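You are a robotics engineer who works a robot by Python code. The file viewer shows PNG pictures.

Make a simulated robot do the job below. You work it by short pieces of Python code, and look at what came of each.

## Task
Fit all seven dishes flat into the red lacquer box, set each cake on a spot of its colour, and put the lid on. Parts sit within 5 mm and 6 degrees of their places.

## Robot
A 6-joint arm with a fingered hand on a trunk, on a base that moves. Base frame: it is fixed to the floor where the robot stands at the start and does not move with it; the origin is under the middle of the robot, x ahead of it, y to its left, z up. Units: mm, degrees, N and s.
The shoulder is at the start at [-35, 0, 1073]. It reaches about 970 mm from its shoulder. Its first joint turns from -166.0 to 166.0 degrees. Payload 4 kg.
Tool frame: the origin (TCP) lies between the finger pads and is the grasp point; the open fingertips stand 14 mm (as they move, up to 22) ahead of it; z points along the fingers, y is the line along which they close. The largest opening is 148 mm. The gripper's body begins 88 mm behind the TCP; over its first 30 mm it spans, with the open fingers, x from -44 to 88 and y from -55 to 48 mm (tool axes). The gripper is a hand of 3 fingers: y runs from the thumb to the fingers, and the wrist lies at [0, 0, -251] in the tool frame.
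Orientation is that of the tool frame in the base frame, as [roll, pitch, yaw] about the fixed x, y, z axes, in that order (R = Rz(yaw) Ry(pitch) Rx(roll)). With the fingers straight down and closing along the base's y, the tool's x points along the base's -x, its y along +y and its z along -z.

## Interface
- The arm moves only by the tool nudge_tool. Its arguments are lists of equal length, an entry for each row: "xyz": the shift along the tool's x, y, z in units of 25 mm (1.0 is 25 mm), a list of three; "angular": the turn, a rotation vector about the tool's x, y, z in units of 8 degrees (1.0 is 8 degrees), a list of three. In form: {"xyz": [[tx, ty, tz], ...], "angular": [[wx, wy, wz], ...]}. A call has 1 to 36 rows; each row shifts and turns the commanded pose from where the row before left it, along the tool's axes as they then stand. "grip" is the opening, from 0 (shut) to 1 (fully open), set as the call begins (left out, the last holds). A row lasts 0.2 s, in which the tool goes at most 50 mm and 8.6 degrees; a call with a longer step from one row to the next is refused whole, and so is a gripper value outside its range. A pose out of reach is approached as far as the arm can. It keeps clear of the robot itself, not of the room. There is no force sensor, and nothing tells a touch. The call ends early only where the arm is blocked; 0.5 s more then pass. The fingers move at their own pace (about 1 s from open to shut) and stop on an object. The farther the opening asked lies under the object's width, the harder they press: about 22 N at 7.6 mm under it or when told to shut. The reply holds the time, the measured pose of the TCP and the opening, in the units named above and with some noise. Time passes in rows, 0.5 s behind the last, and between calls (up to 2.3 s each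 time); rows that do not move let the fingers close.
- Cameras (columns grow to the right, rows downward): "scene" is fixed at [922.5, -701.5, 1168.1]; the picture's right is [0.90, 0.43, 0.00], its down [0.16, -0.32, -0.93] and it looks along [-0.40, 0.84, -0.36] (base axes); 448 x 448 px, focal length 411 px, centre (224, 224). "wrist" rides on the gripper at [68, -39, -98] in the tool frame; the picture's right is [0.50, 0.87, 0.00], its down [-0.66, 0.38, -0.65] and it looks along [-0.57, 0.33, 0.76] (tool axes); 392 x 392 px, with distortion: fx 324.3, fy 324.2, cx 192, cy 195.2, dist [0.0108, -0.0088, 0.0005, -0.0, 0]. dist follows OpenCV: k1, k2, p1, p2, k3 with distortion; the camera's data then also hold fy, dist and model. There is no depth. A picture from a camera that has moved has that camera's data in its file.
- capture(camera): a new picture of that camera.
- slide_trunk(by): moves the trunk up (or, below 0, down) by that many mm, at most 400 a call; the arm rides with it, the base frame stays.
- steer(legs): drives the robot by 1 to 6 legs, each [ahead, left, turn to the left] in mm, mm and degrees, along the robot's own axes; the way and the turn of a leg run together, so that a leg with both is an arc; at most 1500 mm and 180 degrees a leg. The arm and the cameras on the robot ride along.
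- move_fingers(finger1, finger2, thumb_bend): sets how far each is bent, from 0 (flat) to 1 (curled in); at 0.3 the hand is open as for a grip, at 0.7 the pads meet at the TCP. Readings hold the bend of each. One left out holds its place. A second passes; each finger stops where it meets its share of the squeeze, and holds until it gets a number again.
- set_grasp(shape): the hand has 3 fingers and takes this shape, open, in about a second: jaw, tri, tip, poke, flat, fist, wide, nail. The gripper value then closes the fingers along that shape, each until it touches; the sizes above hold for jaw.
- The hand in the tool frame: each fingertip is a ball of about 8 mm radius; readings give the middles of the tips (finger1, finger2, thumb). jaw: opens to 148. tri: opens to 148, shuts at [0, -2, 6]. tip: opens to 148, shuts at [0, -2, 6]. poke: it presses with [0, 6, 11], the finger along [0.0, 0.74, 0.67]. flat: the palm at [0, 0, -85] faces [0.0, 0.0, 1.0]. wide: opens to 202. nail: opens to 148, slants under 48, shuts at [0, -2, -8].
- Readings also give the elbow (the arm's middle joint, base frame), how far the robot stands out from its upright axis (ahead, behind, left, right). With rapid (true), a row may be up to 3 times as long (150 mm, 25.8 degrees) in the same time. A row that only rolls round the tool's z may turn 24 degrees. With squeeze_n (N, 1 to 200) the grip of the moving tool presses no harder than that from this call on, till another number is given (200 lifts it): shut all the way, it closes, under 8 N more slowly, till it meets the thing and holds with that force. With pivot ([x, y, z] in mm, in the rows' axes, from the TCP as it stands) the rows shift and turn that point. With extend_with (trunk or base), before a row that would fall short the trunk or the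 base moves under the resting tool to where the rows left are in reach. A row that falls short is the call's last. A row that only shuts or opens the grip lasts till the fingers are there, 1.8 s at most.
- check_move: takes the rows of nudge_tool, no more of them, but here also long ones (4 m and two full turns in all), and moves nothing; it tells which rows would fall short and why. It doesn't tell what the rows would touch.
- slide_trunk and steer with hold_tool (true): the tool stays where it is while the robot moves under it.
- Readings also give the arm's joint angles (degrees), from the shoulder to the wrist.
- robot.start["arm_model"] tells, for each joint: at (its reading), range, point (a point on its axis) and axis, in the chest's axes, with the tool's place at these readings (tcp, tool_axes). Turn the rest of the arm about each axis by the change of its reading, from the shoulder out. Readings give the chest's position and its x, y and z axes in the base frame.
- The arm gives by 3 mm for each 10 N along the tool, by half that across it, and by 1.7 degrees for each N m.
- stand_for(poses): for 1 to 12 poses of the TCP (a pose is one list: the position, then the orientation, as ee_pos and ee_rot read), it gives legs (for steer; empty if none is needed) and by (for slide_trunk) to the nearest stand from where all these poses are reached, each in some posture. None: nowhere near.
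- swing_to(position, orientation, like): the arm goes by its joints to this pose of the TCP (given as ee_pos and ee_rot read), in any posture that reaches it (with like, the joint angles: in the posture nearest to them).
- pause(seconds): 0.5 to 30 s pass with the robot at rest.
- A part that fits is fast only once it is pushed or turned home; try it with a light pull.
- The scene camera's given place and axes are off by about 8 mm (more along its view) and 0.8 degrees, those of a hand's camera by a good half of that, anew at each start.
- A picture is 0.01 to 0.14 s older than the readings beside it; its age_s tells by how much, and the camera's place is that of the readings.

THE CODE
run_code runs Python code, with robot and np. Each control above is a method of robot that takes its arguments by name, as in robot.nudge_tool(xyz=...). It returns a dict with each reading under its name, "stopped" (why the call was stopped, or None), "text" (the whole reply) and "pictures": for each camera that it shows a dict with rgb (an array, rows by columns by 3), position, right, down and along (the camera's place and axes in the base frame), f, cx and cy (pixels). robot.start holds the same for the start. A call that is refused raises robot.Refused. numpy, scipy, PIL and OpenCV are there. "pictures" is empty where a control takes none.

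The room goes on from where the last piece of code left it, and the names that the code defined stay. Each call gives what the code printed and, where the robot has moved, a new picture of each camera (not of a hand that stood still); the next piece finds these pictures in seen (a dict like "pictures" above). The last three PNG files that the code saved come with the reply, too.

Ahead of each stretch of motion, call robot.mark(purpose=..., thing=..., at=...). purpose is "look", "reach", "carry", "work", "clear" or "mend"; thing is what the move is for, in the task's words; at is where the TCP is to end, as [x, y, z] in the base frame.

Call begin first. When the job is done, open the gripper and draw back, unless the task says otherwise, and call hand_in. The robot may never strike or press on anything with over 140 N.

Request:
begin()

```text
The code runs in /workdir/runs/start0.
time_s: 0.0
ee_pos: [343.2, -206.3, 1034.8]
ee_rot: [180.0, -0.1, 180.0]
opening: 148.0
shape: jaw
bend: [0.3, 0.3, 0.3]
fingertips: [[71.4, 41.1, 6.2], [-71.0, 40.6, 5.8], [-0.1, -82.3, 6.0]]
joint angles: [31.4, 3.4, 0.0, 109.2, 5.9, 59.2, -124.0]
elbow: [78.4, -30.2, 1428.0]
trunk travel left (down, up): [-225.0, 92.0]
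robot x, y, heading: [-3.7, -1.0, -0.0]
stands out: [426.0, 302.0, 345.0, 296.0]
chest position: [-63.0, 0.9, 1078.5]
chest axes: [[0.9857, 0.0, -0.1686], [0.0, 1.0, 0.0], [0.1686, 0.0, 0.9857]]
at 0 s; pictures: scene, wrist
```

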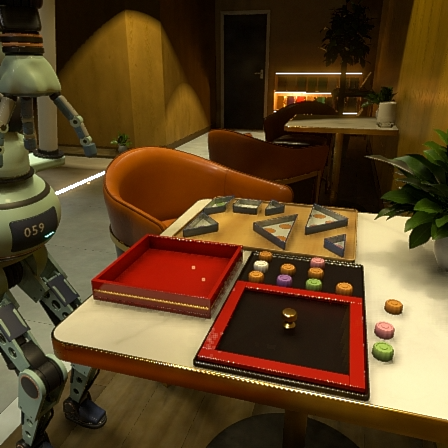

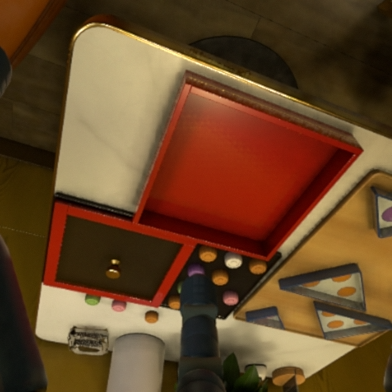

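```python
import json
from PIL import Image
s=robot.start
for k,v in s.items():
    if k not in('pictures',): print(k, v)
for c,p in s['pictures'].items():
    print(c,{k:v for k,v in p.items() if k!='rgb'})
    im=Image.fromarray(p['rgb']); im.resize((im.width*3,im.height*3),Image.LANCZOS).save(c+'_big.png')
print([m for m in dir(robot) if not m.startswith('_')])
```

```text
stopped None
text time_s: 0.0
ee_pos: [343.2, -206.3, 1034.8]
ee_rot: [180.0, -0.1, 180.0]
opening: 148.0
shape: jaw
bend: [0.3, 0.3, 0.3]
fingertips: [[71.4, 41.1, 6.2], [-71.0, 40.6, 5.8], [-0.1, -82.3, 6.0]]
joint angles: [31.4, 3.4, 0.0, 109.2, 5.9, 59.2, -124.0]
elbow: [78.4, -30.2, 1428.0]
trunk travel left (down, up): [-225.0, 92.0]
robot x, y, heading: [-3.7, -1.0, -0.0]
stands out: [426.0, 302.0, 345.0, 296.0]
chest position: [-63.0, 0.9, 1078.5]
chest axes: [[0.9857, 0.0, -0.1686], [0.0, 1.0, 0.0], [0.1686, 0.0, 0.9857]]
time_s 0.0
ee_pos [343.2, -206.3, 1034.8]
ee_rot [180.0, -0.1, 180.0]
opening 148.0
shape jaw
bend [0.3, 0.3, 0.3]
fingertips [[71.4, 41.1, 6.2], [-71.0, 40.6, 5.8], [-0.1, -82.3, 6.0]]
joint angles [31.4, 3.4, 0.0, 109.2, 5.9, 59.2, -124.0]
elbow [78.4, -30.2, 1428.0]
trunk travel left (down, up) [-225.0, 92.0]
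robot x, y, heading [-3.7, -1.0, -0.0]
stands out [426.0, 302.0, 345.0, 296.0]
chest position [-63.0, 0.9, 1078.5]
chest axes [[0.9857, 0.0, -0.1686], [0.0, 1.0, 0.0], [0.1686, 0.0, 0.9857]]
arm_model {'at': [31.4, 3.45, 0.0, 109.16, 5.87, 59.21, -124.05], 'range': [[-164.0, 164.0], [-84.0, 118.0], [0.0, 0.0], [2.0, 147.0], [-164.0, 164.0], [-115.0, 115.0], [-172.0, 172.0]], 'point': [[30.0, 0.0, -167.5], [30.0, 0.0, 0.0], [35.8, -3.5, 112.1], [81.6, -31.5, 371.4], [181.2, -92.3, 364.0], [366.4, -205.4, 273.7], [378.2, -205.4, 204.7]], 'axis': [[0.0, 0.0, -1.0], [0.521, 0.8535, 0.0], [0.0, 0.0, 0.0], [0.521, 0.8535, 0.0], [0.7879, -0.481, -0.3845], [0.5519, 0.8286, 0.0944], [0.1687, 0.0, -0.9857]], 'slides': [False, False, False, False, False, False, False], 'tcp': [408.7, -205.4, 26.6], 'tool_axes': [[-0.9857, 0.0, -0.1687], [0.0, 1.0, 0.0], [0.1687, 0.0, -0.9857]]}
scene {'position': array([ 922.5, -701.5, 1168.1]), 'right': array([0.9015, 0.4329, 0.    ]), 'down': array([ 0.1552, -0.3232, -0.9335]), 'along': array([-0.4041,  0.8415, -0.3585]), 'f': 410.9, 'cx': 224.0, 'cy': 224.0, 'age_s': 0.047}
wrist {'position': array([ 274.6, -244. , 1132.5]), 'right': array([-0.5002,  0.8659, -0.0014]), 'down': array([0.6542, 0.3789, 0.6546]), 'along': array([ 0.5674,  0.3266, -0.756 ]), 'f': 324.3, 'cx': 192.0, 'cy': 195.2, 'fy': 324.2, 'dist': array([ 0.0108, -0.0088,  0.0005, -0.    ,  0.    ]), 'model': 'radial', 'age_s': 0.03}
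['Refused', 'start']
at 0 s; pictures: scene_big.png, wrist_big.png
```

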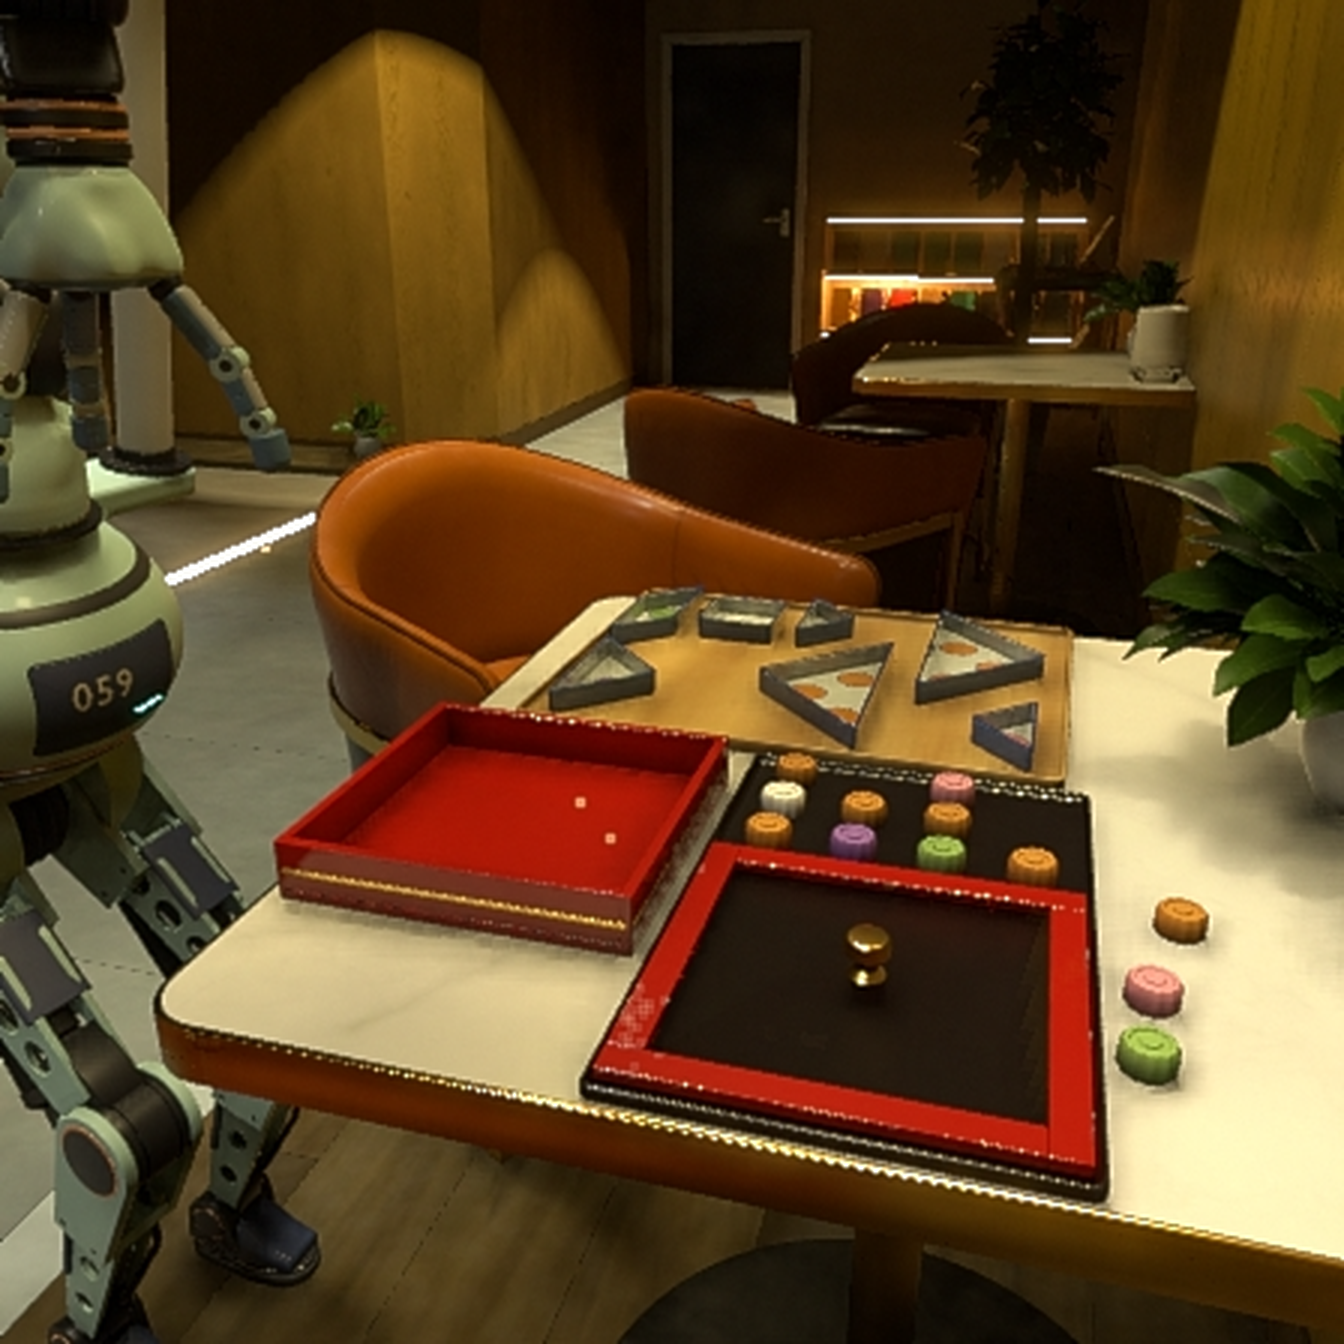

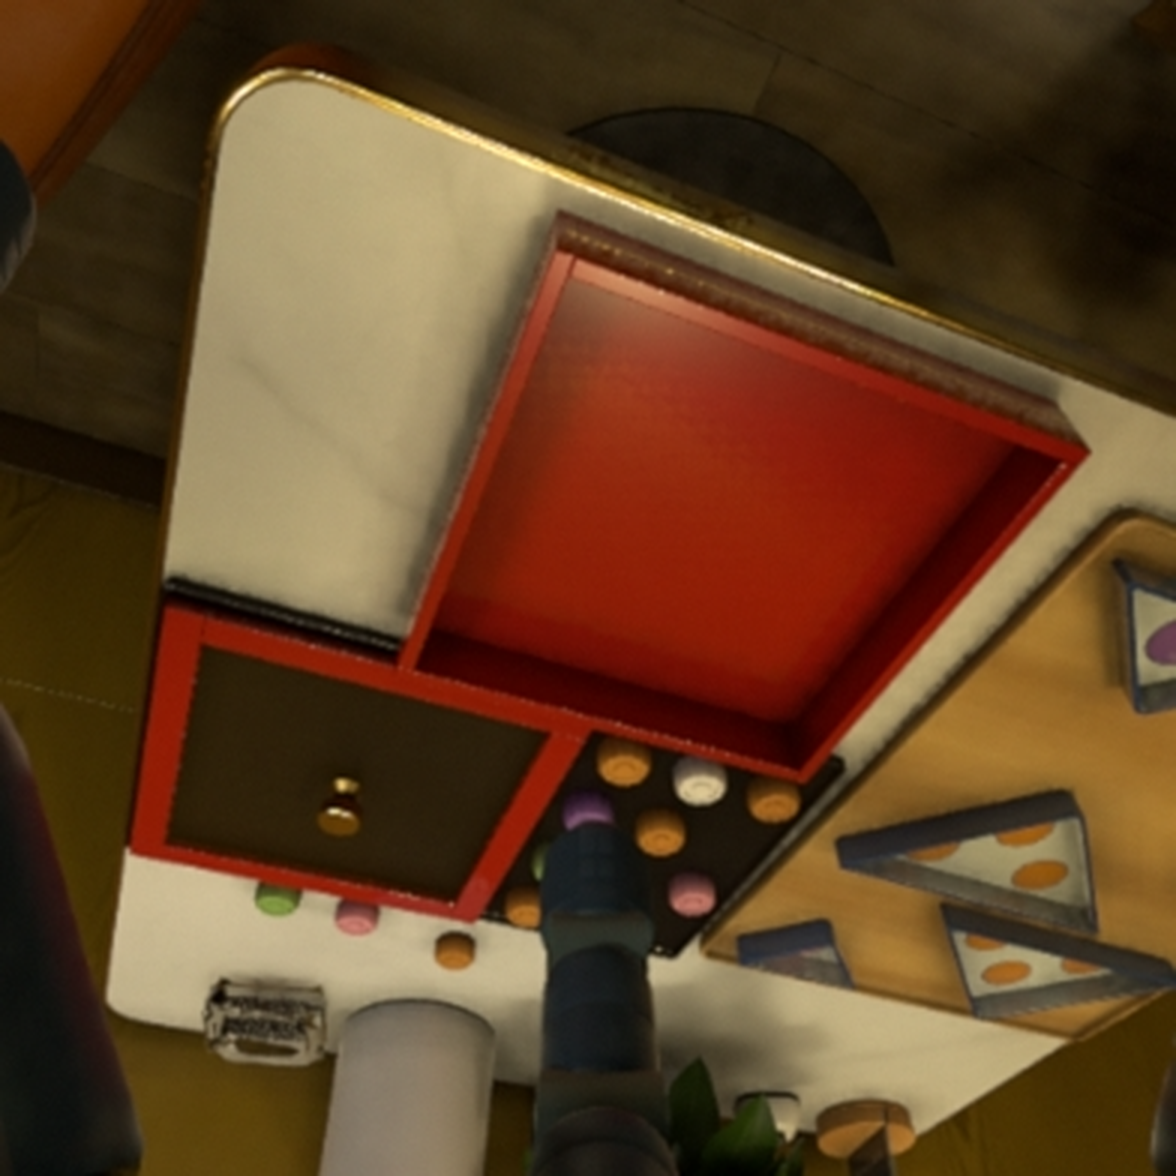

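```python
import cv2, pickle, os
from scipy.spatial.transform import Rotation as Rot
from scipy.optimize import least_squares
def cap(cam,n=1):
    acc=[];
    for i in range(n):
        r=robot.capture(camera=cam); p=r['pictures'][cam]; acc.append(p)
    q=dict(acc[0]); q['rgb']=np.mean([a['rgb'].astype(float) for a in acc],0)
    for k in('position','right','down','along'): q[k]=np.mean([np.array(a[k]) for a in acc],0)
    q['ee_pos']=r.get('ee_pos'); q['ee_rot']=r.get('ee_rot')
    return q
def Rc(c):
    M=np.array([c['right'],c['down'],c['along']],float)
    U,_,V=np.linalg.svd(M); return U@V
def proj(c,P):
    P=np.atleast_2d(np.array(P,float)); q=(P-c['position'])@Rc(c).T
    x=q[:,0]/q[:,2]; y=q[:,1]/q[:,2]
    if 'dist' in c:
        k1,k2,p1,p2,k3=c['dist']; r2=x*x+y*y; f=1+k1*r2+k2*r2*r2+k3*r2**3
        x,y=x*f+2*p1*x*y+p2*(r2+2*x*x), y*f+p1*(r2+2*y*y)+2*p2*x*y
    return np.c_[c['f']*x+c['cx'], c.get('fy',c['f'])*y+c['cy']]
def ray(c,uv):
    uv=np.atleast_2d(np.array(uv,float))
    x=(uv[:,0]-c['cx'])/c['f']; y=(uv[:,1]-c['cy'])/c.get('fy',c['f'])
    if 'dist' in c:
        k1,k2,p1,p2,k3=c['dist']; x0,y0=x.copy(),y.copy()
        for i in range(6):
            r2=x*x+y*y; f=1+k1*r2+k2*r2*r2+k3*r2**3
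            x,y=(x0-(2*p1*x*y+p2*(r2+2*x*x)))/f,(y0-(p1*(r2+2*y*y)+2*p2*x*y))/f
    d=np.c_[x,y,np.ones_like(x)]@Rc(c); return d/np.linalg.norm(d,axis=1)[:,None]
def onz(c,uv,z):
    d=ray(c,uv); t=(z-c['position'][2])/d[:,2]; return c['position']+d*t[:,None]
def tri(obs):
    A=np.zeros((3,3)); b=np.zeros(3)
    for c,uv in obs:
        d=ray(c,uv)[0]; M=np.eye(3)-np.outer(d,d); A+=M; b+=M@c['position']
    P=np.linalg.solve(A,b)
    return P,[np.round(proj(c,P)[0]-uv,1) for c,uv in obs]
def crop(c,x0,y0,x1,y1,s,name,gamma=1.0,grid=10):
    a=np.clip(c['rgb'].astype(float),0,255); a=255*(a/255)**gamma
    a=a[y0:y1,x0:x1].astype(np.uint8)
    a=cv2.resize(a,None,fx=s,fy=s,interpolation=cv2.INTER_CUBIC)
    if grid:
        for x in range((x0//grid+1)*grid,x1,grid):
            X=int((x-x0+0.5)*s); cv2.line(a,(X,0),(X,8),(0,255,255),1)
            if x%(2*grid)==0: cv2.putText(a,str(x),(X-12,20),0,0.4,(0,255,255),1)
        for y in range((y0//grid+1)*grid,y1,grid):
            Y=int((y-y0+0.5)*s); cv2.line(a,(0,Y),(8,Y),(0,255,255),1)
            if y%(2*grid)==0: cv2.putText(a,str(y),(10,Y+4),0,0.4,(0,255,255),1)
    if name: Image.fromarray(a).save(name)
    return a
r=robot.capture(camera='scene'); print(r.keys(), r['text'])
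S0=cap('scene',12); W0=cap('wrist',12)
print({k:v for k,v in W0.items() if k!='rgb'})
crop(S0,170,185,370,275,7,'a.png',0.7)
crop(S0,80,220,260,330,7,'b.png',0.7)
crop(W0,230,160,392,360,6,'c.png',0.7)
```

```text
dict_keys(['stopped', 'text', 'taken', 'pictures']) taken
{'position': array([ 274.6, -244. , 1132.5]), 'right': array([-0.5002,  0.8659, -0.0014]), 'down': array([0.6542, 0.3789, 0.6546]), 'along': array([ 0.5674,  0.3266, -0.756 ]), 'f': 324.3, 'cx': 192.0, 'cy': 195.2, 'fy': 324.2, 'dist': array([ 0.0108, -0.0088,  0.0005, -0.    ,  0.    ]), 'model': 'radial', 'age_s': 0.03, 'ee_pos': None, 'ee_rot': None}
at 0 s; pictures: a.png, b.png, c.png
```

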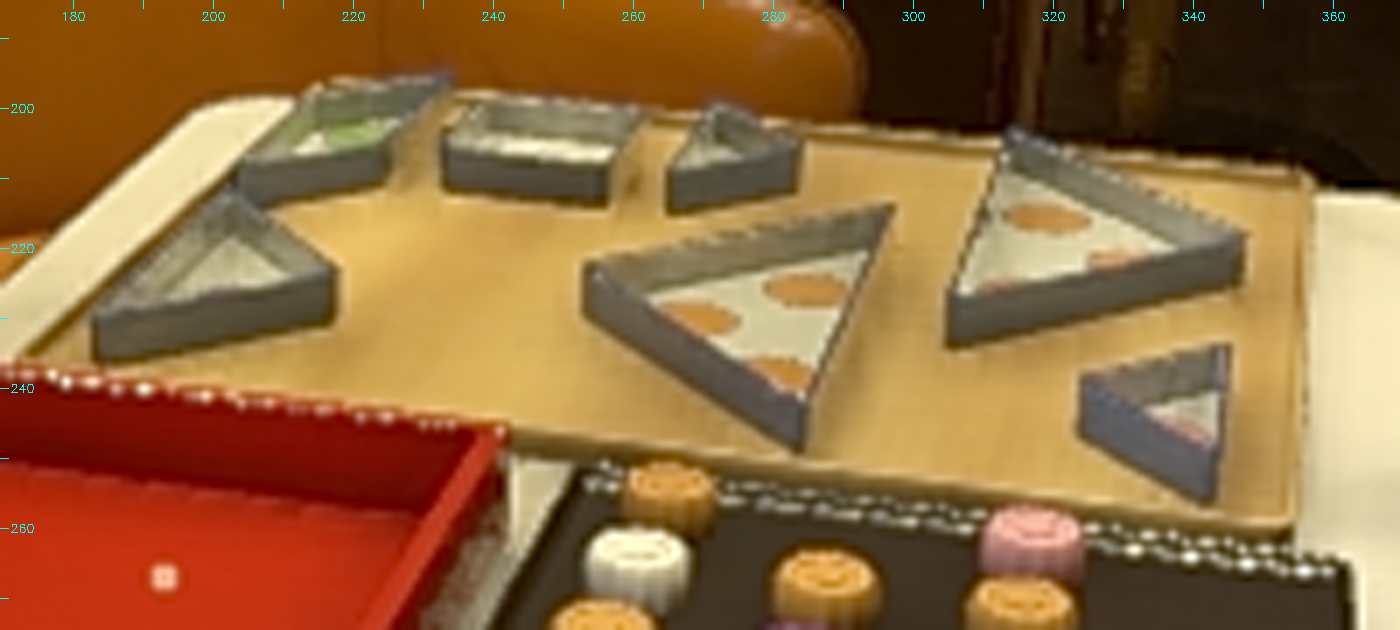

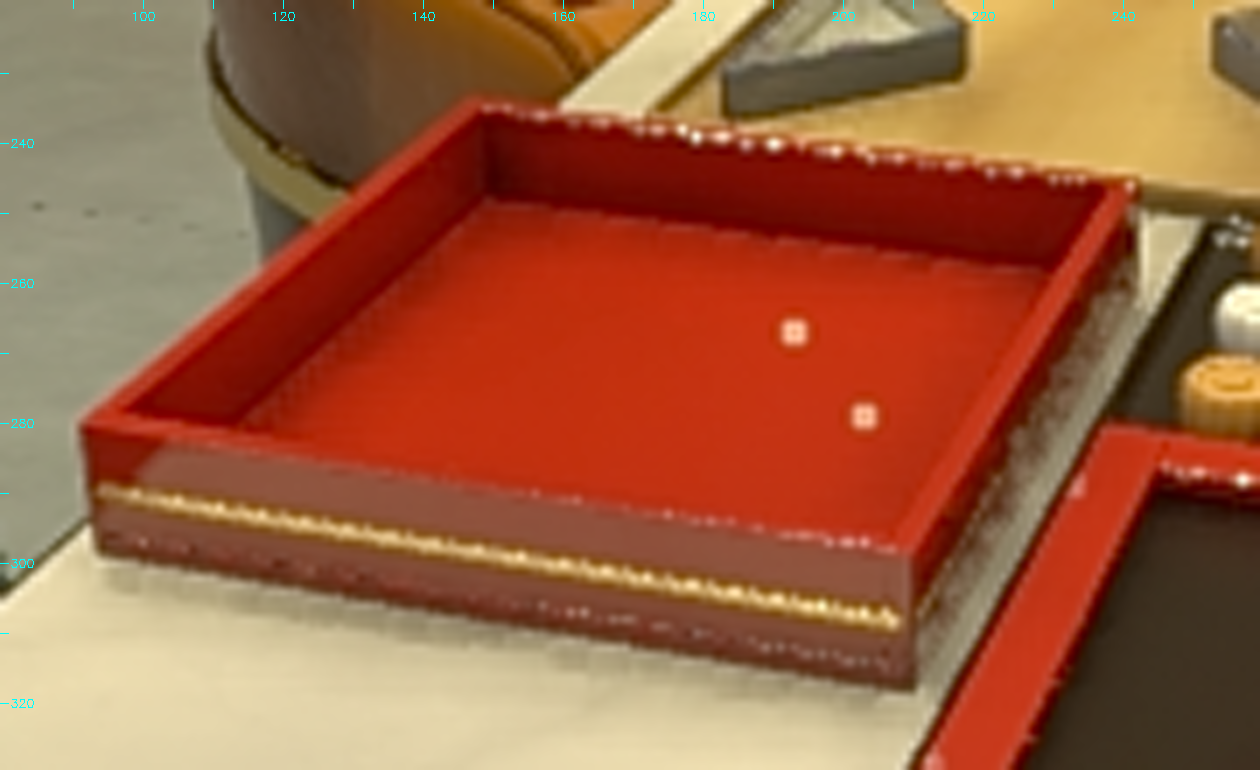

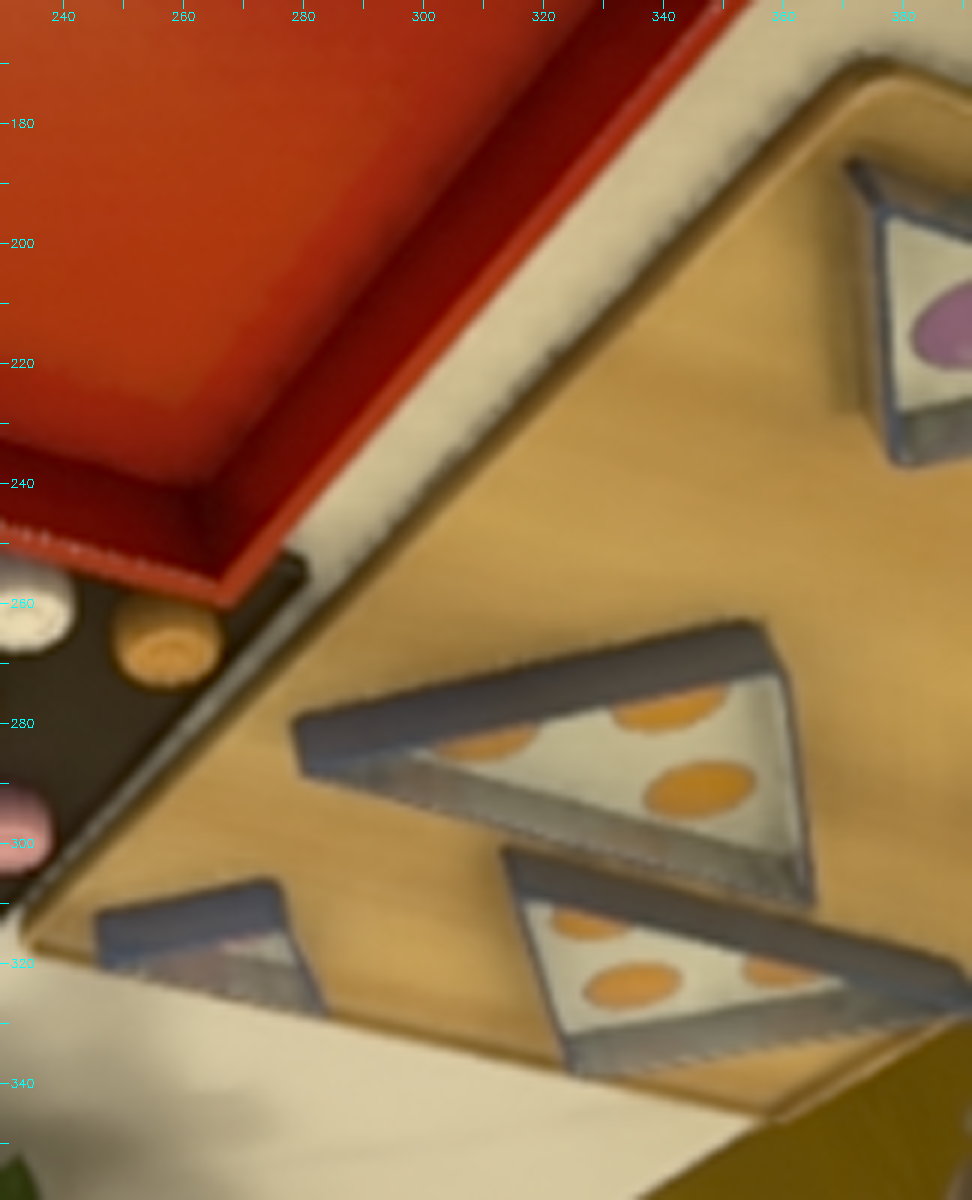

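```python
pts={'box00':((91,280.5),(185.3,82)),'box10':((209.7,298.5),(132.3,222.3)),'box11':((242,245.5),(268,260.5)),'box01':((147,233.7),(362.3,150.7)),
'L1a':((284.5,241.5),(280,288.5)),'L1b':((253,222.5),(360.5,271)),'L1c':((297,213.7),(365.5,311)),
'L1a_b':((284.3,249),(278,279.5)),'L1b_b':((253,229.5),(356,262.7)),
'L2a':((305,226.5),(316,308.5)),'L2b':((347.5,218),(324.5,339)),'L2a_b':((305,234.3),(313,300.5)),
'Ma':((182.7,229.5),(376,193.5)),'Mb':((217.7,222.7),(379,237)),'Ma_b':((183.3,236.3),(370,186)),
'knob':((289.3,312.5),(113,273)),'green':((382.7,347),(92,300.5)),'pink':((384.5,325.5),(118.5,307)),'orange':((393.5,303.5),(151,318.5)),
'white':((260.7,263),(233,262)),
}
P={}
for k,(a,b) in pts.items():
    P[k],e=tri([(S0,a),(W0,b)]); print(k,P[k].round(1),e)
for a,b in [('box00','box10'),('box10','box11'),('box11','box01'),('box01','box00'),('L1a','L1b'),('L1b','L1c'),('L1a','L1c'),('Ma','Mb')]:
    print(a,b,np.linalg.norm(P[a]-P[b]).round(1))
crop(S0,185,245,410,405,6,'a.png',0.7)
crop(W0,30,180,290,330,5,'b.png',0.7)
crop(W0,120,55,380,275,5,'c.png',0.7)
```

```text
box00 [ 395.3 -184.5  787.4] [array([ 1.3, -0.8]), array([-1.1, -2.5])]
box10 [ 627.6 -145.7  786. ] [array([-0.,  0.]), array([0., 0.])]
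box11 [591.2  85.  790.4] [array([ 0.4, -0.8]), array([-0.4, -1.2])]
box01 [359.7  45.4 792.9] [array([ 0.7, -0.8]), array([-0.7, -1.8])]
L1a [662.3 175.  776.7] [array([ 0. , -0.1]), array([-0. , -0.1])]
L1b [545.7 264.2 776.1] [array([ 0.1, -0.2]), array([-0.2, -0.4])]
L1c [634.  378.  778.6] [array([ 0.1, -0.3]), array([-0.2, -0.4])]
L1a_b [662.5 175.7 756.5] [array([-0. ,  0.1]), array([0. , 0.1])]
L1b_b [546.5 263.9 756.5] [array([ 0.2, -0.4]), array([-0.3, -0.6])]
L2a [681.3 286.7 778. ] [array([-0.1,  0.3]), array([0.2, 0.4])]
L2b [769.8 398.3 778.8] [array([-0.1,  0.2]), array([0.1, 0.3])]
L2a_b [683.1 287.4 757.2] [array([ 0. , -0.1]), array([-0. , -0.1])]
Ma [404.7 133.9 778.6] [array([ 0.2, -0.3]), array([-0.3, -0.6])]
Mb [465.  213.1 779.6] [array([ 0.1, -0.2]), array([-0.2, -0.3])]
Ma_b [405.9 133.8 760.1] [array([ 0.3, -0.4]), array([-0.3, -0.7])]
knob [ 766.4 -124.   784. ] [array([ 0.1, -0.1]), array([-0. , -0.2])]
green [ 916.3 -118.   759.3] [array([-0.2,  0.3]), array([0.1, 0.2])]
pink [912.6 -59.5 760.2] [array([-0.4,  0.7]), array([0.1, 0.7])]
orange [920.6  21.7 760.2] [array([-0.2,  0.3]), array([0.1, 0.3])]
white [647.3  55.8 769.7] [array([ 0.1, -0.1]), array([-0. , -0.1])]
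box00 box10 235.5
box10 box11 233.6
box11 box01 234.8
box01 box00 232.6
L1a L1b 146.8
L1b L1c 144.1
L1a L1c 205.0
Ma Mb 99.6
at 0 s; pictures: a.png, b.png, c.png
```

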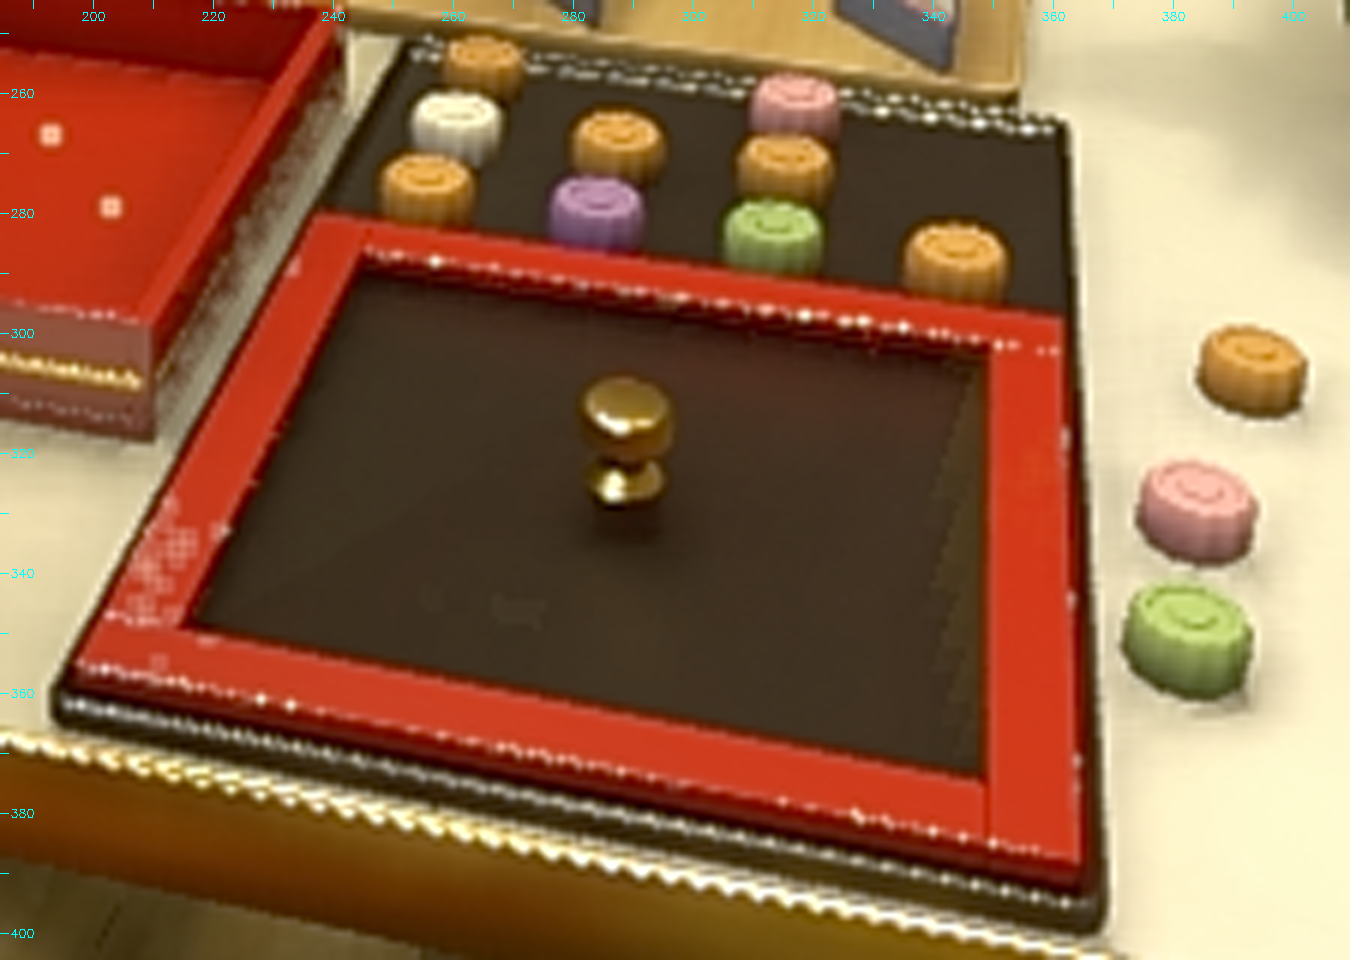

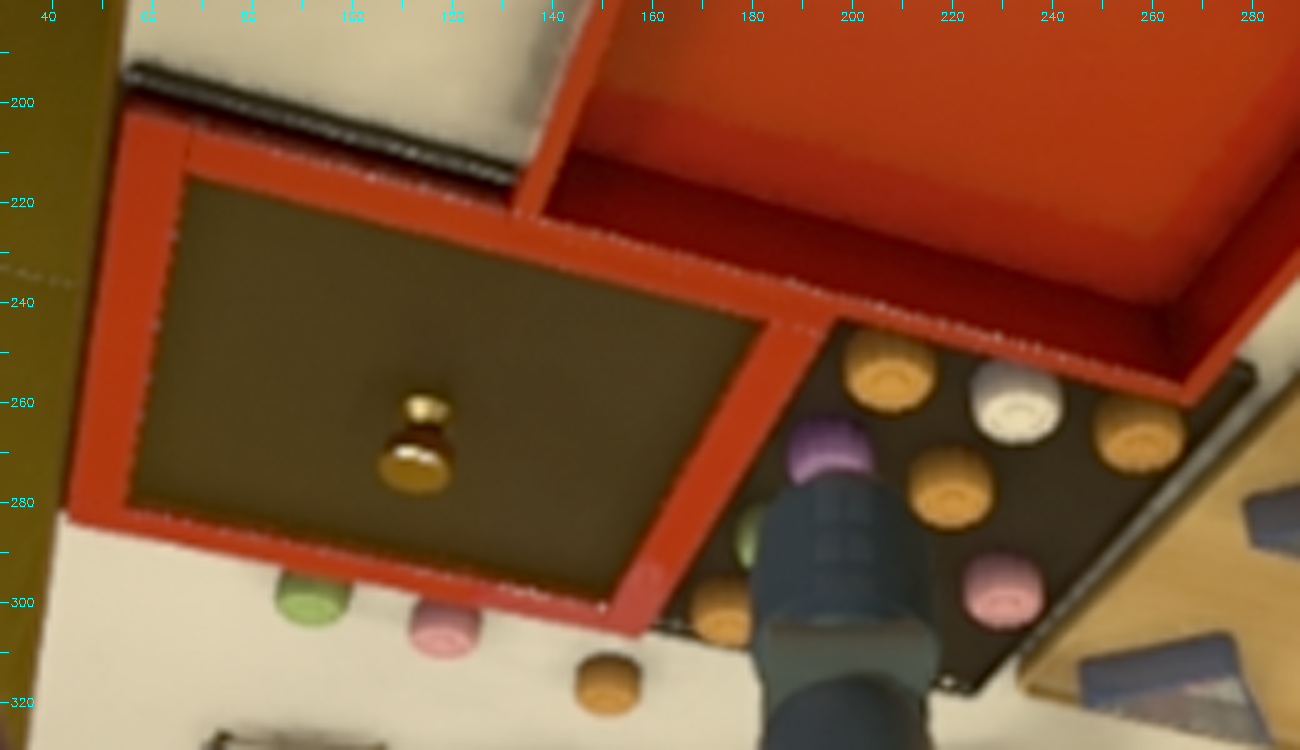

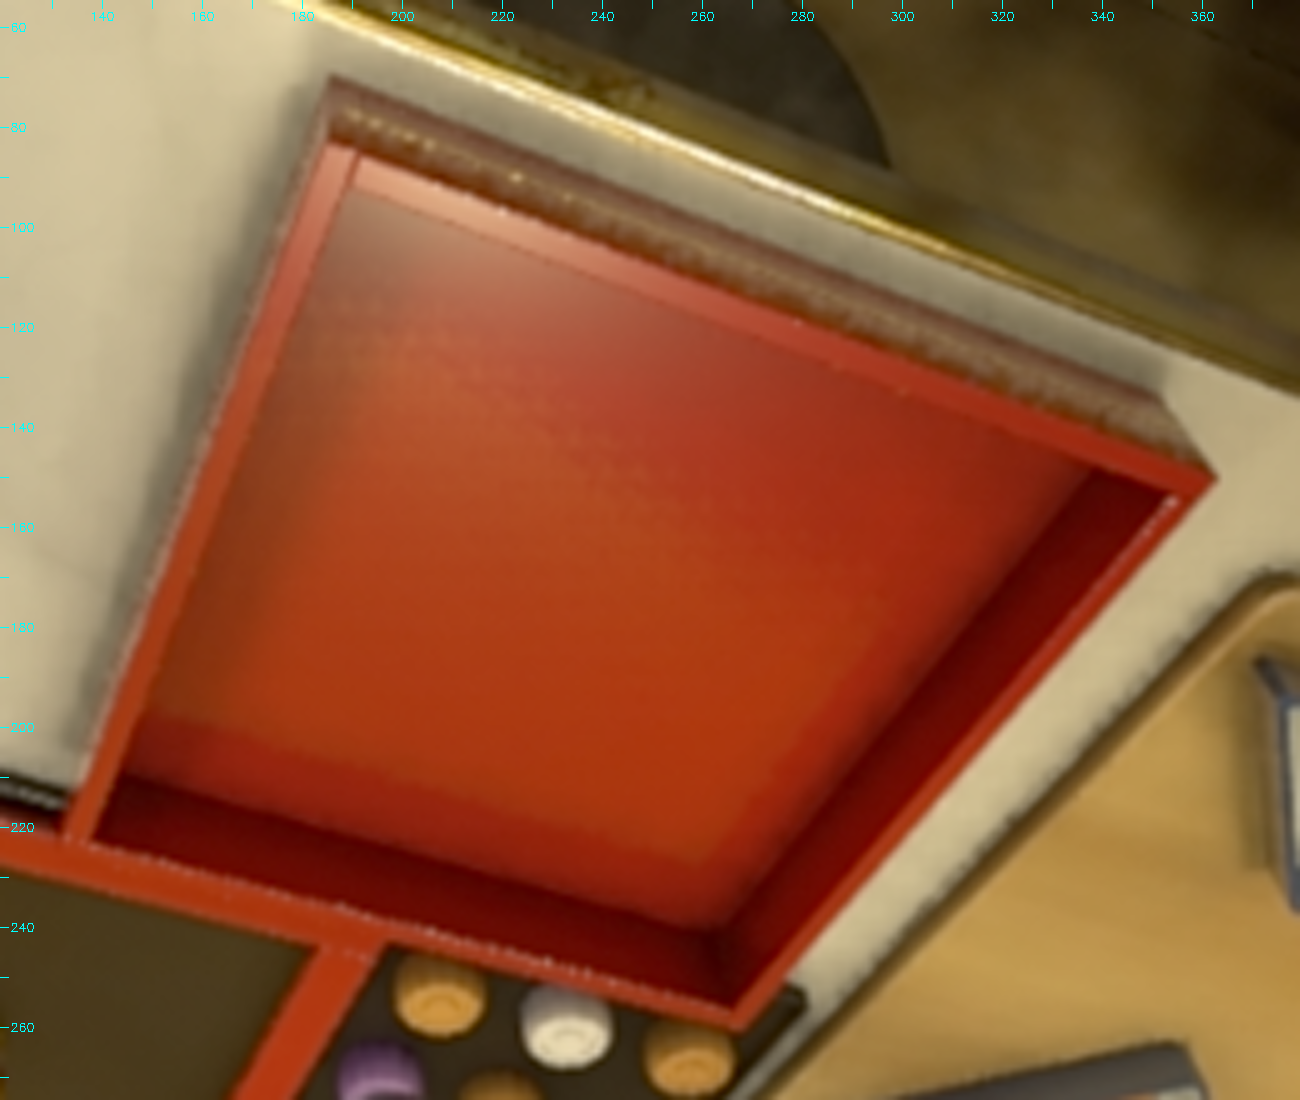

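```python
for nm,pp in {'box':[493,-50,770],'boxfar':[600,-120,770],'L1':[600,270,770],'L2':[720,380,770],'S1':[790,200,770],'knob':[766,-124,780],'cake':[920,22,760],'cake2':[916,-118,760],'par':[380,380,770]}.items():
    try:
        r=robot.stand_for(poses=[pp+[180,0,180]]); print(nm,r['text'])
    except robot.Refused as e: print(nm,e)
crop(S0,0,0,120,180,7,'a.png',0.6)
crop(S0,0,120,150,448,4,'b.png',0.6)
# ortho view
def ortho(c,x0,x1,y0,y1,z,s=2,name=None,gamma=0.7,grid=50):
    xs=np.arange(x0,x1,1/s); ys=np.arange(y1,y0,-1/s)
    X,Y=np.meshgrid(xs,ys); Pn=np.c_[X.ravel(),Y.ravel(),np.full(X.size,z)]
    uv=proj(c,Pn).astype(np.float32)
    a=cv2.remap(np.clip(c['rgb'],0,255).astype(np.float32),uv[:,0].reshape(X.shape),uv[:,1].reshape(X.shape),cv2.INTER_CUBIC)
    a=(255*(np.clip(a,0,255)/255)**gamma).astype(np.uint8).copy()
    if grid:
        for x in range(int(np.ceil(x0/grid))*grid,int(x1),grid):
            cv2.line(a,(int((x-x0)*s),0),(int((x-x0)*s),10),(0,255,255),1); cv2.putText(a,str(x),(int((x-x0)*s)-12,22),0,0.4,(0,255,255),1)
        for y in range(int(np.ceil(y0/grid))*grid,int(y1),grid):
            cv2.line(a,(0,int((y1-y)*s)),(10,int((y1-y)*s)),(0,255,255),1); cv2.putText(a,str(y),(12,int((y1-y)*s)+4),0,0.4,(0,255,255),1)
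    if name: Image.fromarray(a).save(name)
    return a
ortho(S0,200,1100,-350,600,777,1.4,'c.png');
```

```text
box legs: []
by: 0.0
boxfar legs: [[75.0, 0.0, 0.0]]
by: 0.0
L1 legs: [[150.0, 0.0, 0.0]]
by: 0.0
L2 legs: [[225.0, 0.0, 0.0]]
by: 0.0
S1 legs: [[300.0, -75.0, 0.0]]
by: -100.0
knob legs: [[225.0, -75.0, 0.0]]
by: 0.0
cake legs: [[300.0, -75.0, 0.0]]
by: -100.0
cake2 legs: [[300.0, -75.0, 0.0]]
by: -100.0
par legs: []
by: 0.0
at 0 s; pictures: scene, wrist, a.png, b.png, c.png
```

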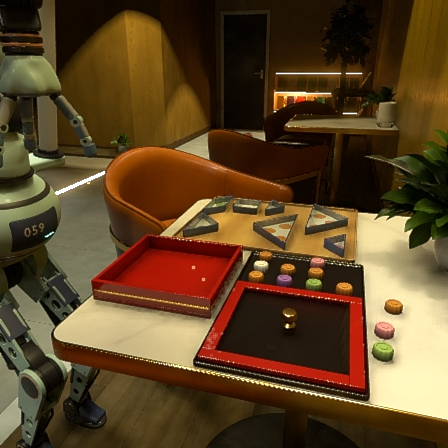

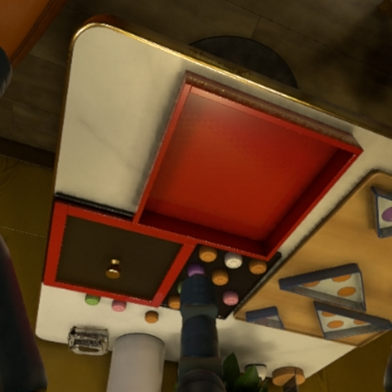

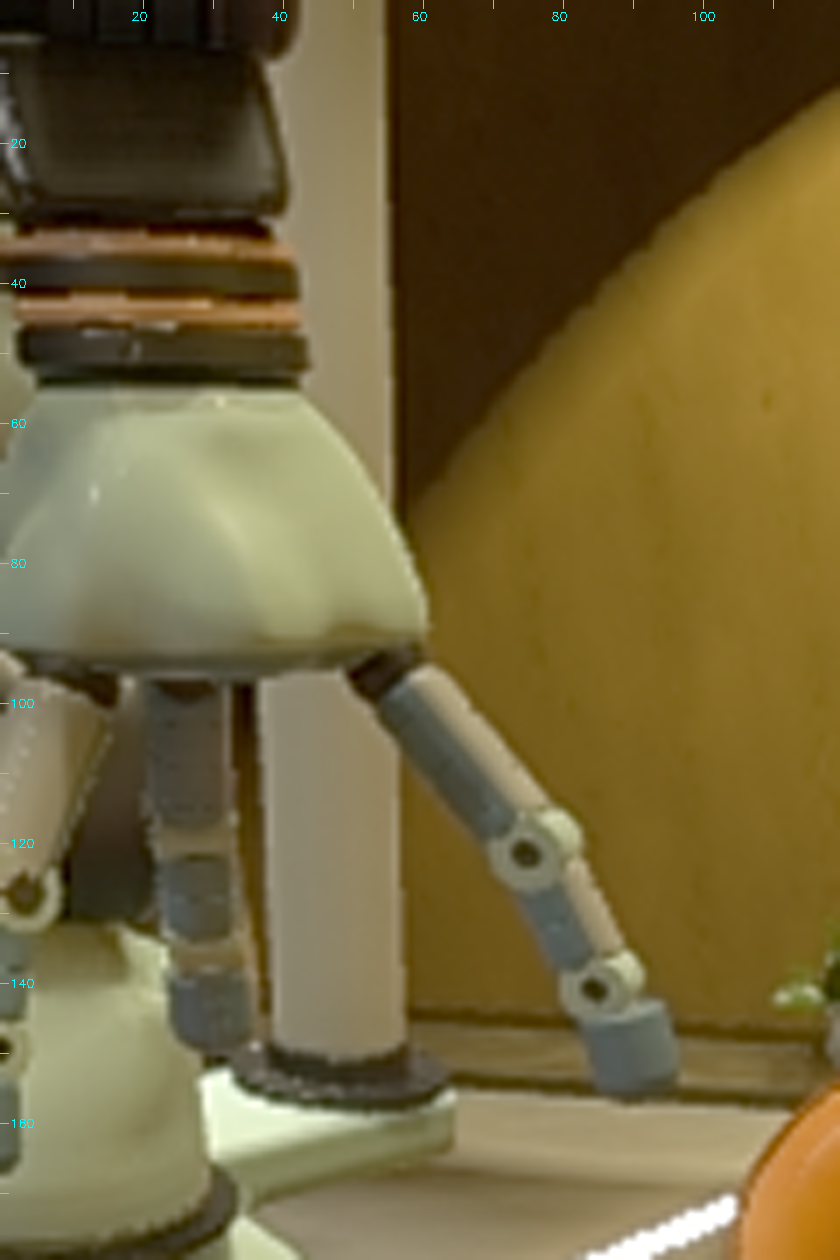

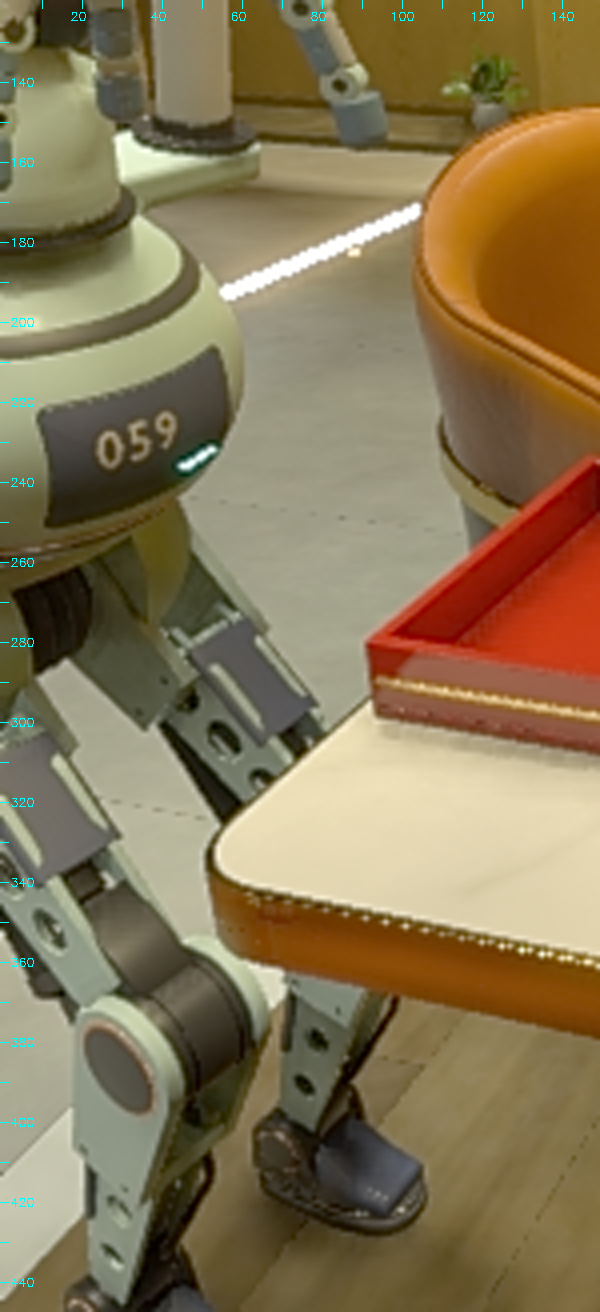

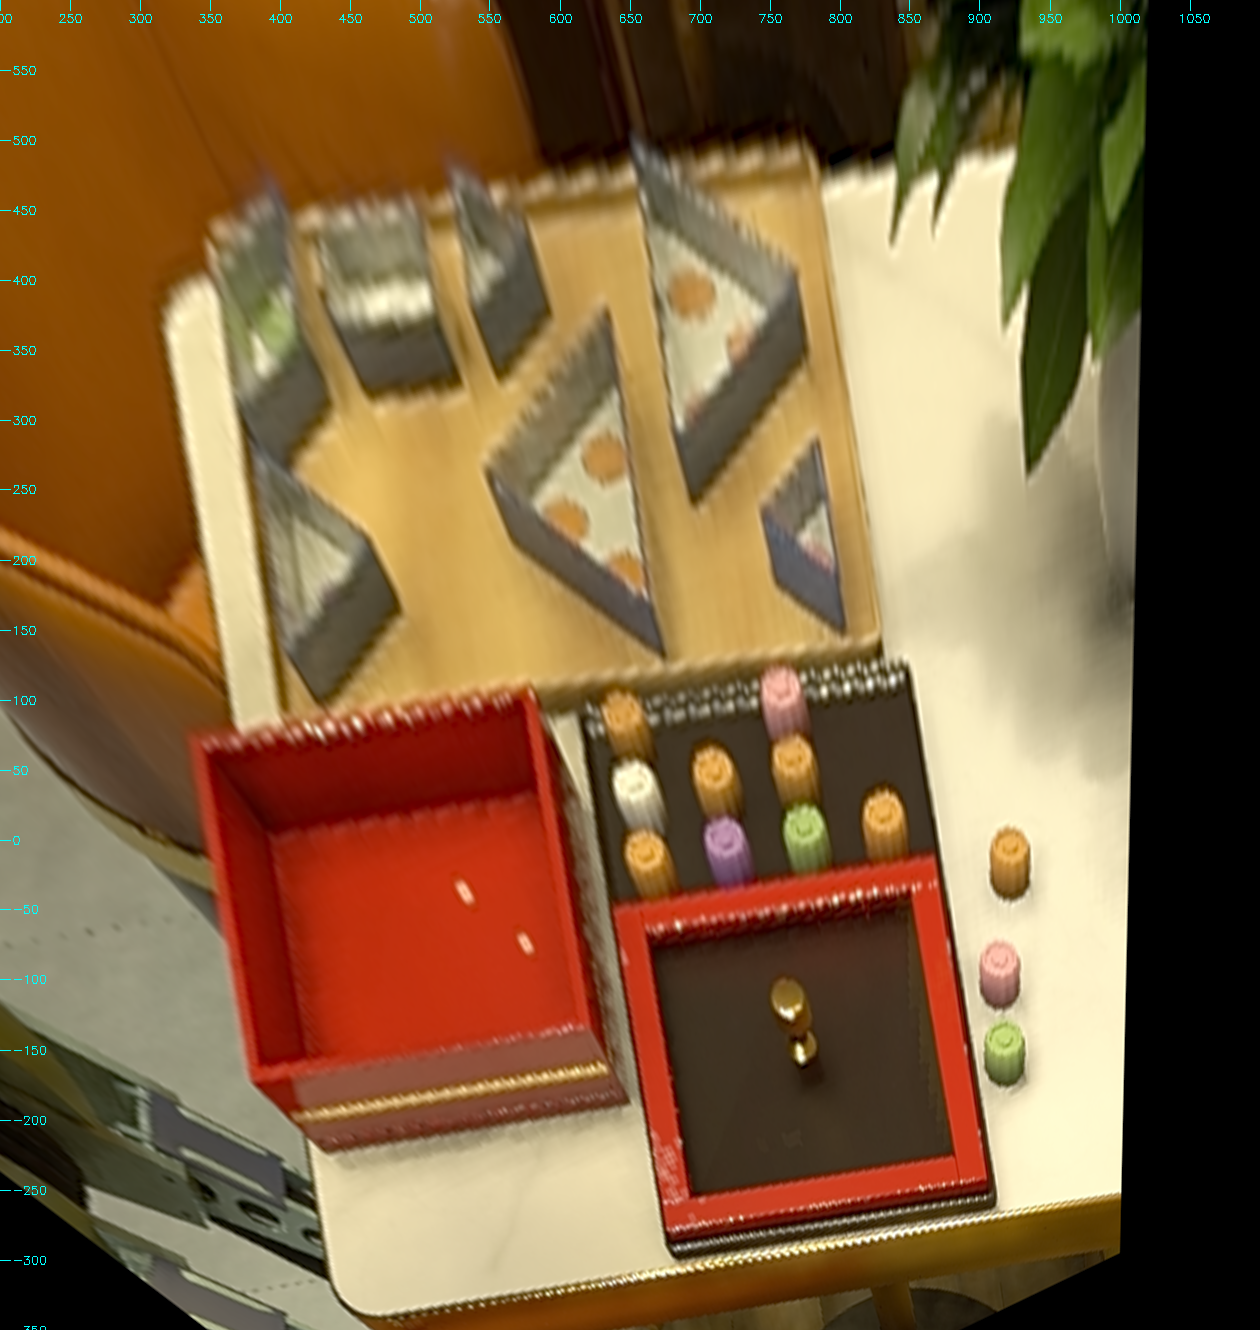

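```python
def onplane(c,uv,p0,n):
    d=ray(c,uv); n=np.array(n,float); t=((np.array(p0)-c['position'])@n)/(d@n); return c['position']+d*t[:,None]
print('pelvis',onplane(S0,[(35,229),(35,213),(35,250),(30,200),(20,178),(15,140)],[0,0,0],[0,1,0]).round())
print('knee R',onplane(S0,[(30,390),(66,375)],[0,-180,0],[0,1,0]).round(), onplane(S0,[(66,375)],[0,-120,0],[0,1,0]).round())
print('toe L',onz(S0,[(106,418),(90,428),(65,410)],10).round())
print('table edge',onz(W0,[(110,27),(200,62),(300,100),(385,135),(70,55),(55,190),(37,330)],745).round())
print('table edge S',onz(S0,[(53,335),(85,303),(165,229),(195,201),(100,350),(440,417)],745).round())
print('disc',onz(W0,[(190,44),(230,36),(270,50),(297,85)],20).round(), onz(S0,[(208,445),(240,420),(275,413),(330,422),(358,445)],20).round())
print('chair left',onz(S0,[(104,190),(110,230),(120,245)],600).round(),onz(S0,[(104,190),(110,230),(120,245)],450).round(),onz(S0,[(104,190),(110,230),(120,245)],750).round())
print('chair right',onz(W0,[(62,0),(12,65)],450).round(),onz(W0,[(62,0),(12,65)],700).round())
T=np.array([343.2,-206.3,1034.8]); u=np.array([np.cos(np.radians(30)),np.sin(np.radians(30)),0]); n=np.array([-u[1],u[0],0])
for uv,off in [((54.5,95.5),0),((74.7,121.3),-9),((84.5,140.5),-8),((90,150),0)]:
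    q=onplane(S0,[uv],T+off*n,n)[0]-T; print('finger r,z',(q@u).round(1),(-q[2]).round(1))
print(proj(S0,T+np.array([71,40.6,-5.8])), proj(S0,T+np.array([-71.4,41.1,-6.2])), proj(S0,T+np.array([0,-82.3,-6])))
for x in (600,640,660,680,700):
    d=np.array([x,0,760])-T
    r=robot.check_move(xyz=[[-d[0]/25,d[1]/25,-d[2]/25]],angular=[[0,0,0]]); print(x,r['text'])
```

```text
pelvis [[ 25.   0. 762.]
 [ 36.   0. 809.]
 [ 10.   0. 697.]
 [ 26.   0. 843.]
 [  3.   0. 899.]
 [ 10.   0. 997.]]
knee R [[ 133. -180.  411.]
 [ 272. -180.  510.]] [[ 197. -120.  435.]]
toe L [[ 68. 117.  10.]
 [ 48.  59.  10.]
 [-90.  81.  10.]]
table edge [[ 400. -275.  745.]
 [ 383. -171.  745.]
 [ 360.  -38.  745.]
 [ 340.   96.  745.]
 [ 451. -305.  745.]
 [ 663. -267.  745.]
 [1136. -187.  745.]]
table edge S [[ 412. -304.  745.]
 [ 388. -204.  745.]
 [ 314.  185.  745.]
 [ 264.  444.  745.]
 [ 510. -300.  745.]
 [ 998. -215.  745.]]
disc [[553. -92.  20.]
 [469.   6.  20.]
 [439. 143.  20.]
 [483. 299.  20.]] [[448. 167.  20.]
 [501. 304.  20.]
 [601. 386.  20.]
 [785. 431.  20.]
 [887. 378.  20.]]
chair left [[-451.  797.  600.]
 [ -73.  393.  600.]
 [  49.  299.  600.]] [[-814. 1192.  450.]
 [-335.  681.  450.]
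 [-181.  563.  450.]] [[-89. 401. 750.]
 [190. 104. 750.]
 [280.  35. 750.]]
chair right [[ 497. -391.  450.]
 [ 665. -448.  450.]] [[ 416. -337.  700.]
 [ 522. -373.  700.]]
finger r,z 31.9 -88.8
finger r,z 61.3 -48.5
finger r,z 73.1 -16.8
finger r,z 78.3 0.8
[[ 92.33960536 152.8944988 ]] [[ 33.45194198 146.53287579]] [[  0.51298777 163.28459691]]
600 every row is in reach
fingertips at the last pose, as now bent (base frame): [[529.0, 42.0, 754.0], [671.0, 42.0, 754.0], [600.0, -81.0, 754.0]]
640 every row is in reach
fingertips at the last pose, as now bent (base frame): [[569.0, 42.0, 754.0], [711.0, 42.0, 754.0], [640.0, -81.0, 754.0]]
660 every row is in reach
fingertips at the last pose, as now bent (base frame): [[589.0, 42.0, 754.0], [731.0, 42.0, 754.0], [660.0, -81.0, 754.0]]
680 every row is in reach
fingertips at the last pose, as now bent (base frame): [[609.0, 42.0, 754.0], [751.0, 42.0, 754.0], [680.0, -81.0, 754.0]]
700 would fall short: row 1 (row 1: the arm is stretched; short by 17.0 mm and 0.0 degrees; no clear posture reaches the last pose from here; it does with the base 100.0 mm ahead and 0.0 to the left; it does with the tool turned by [0.0, -15.0, 0.0] degrees about the base axes; with extend_with the robot looks for a place from which the rows are in reach)
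fingertips at the last pose, as now bent (base frame): [[629.0, 42.0, 754.0], [771.0, 42.0, 754.0], [700.0, -81.0, 754.0]]
at 0 s; pictures: scene, wrist
```

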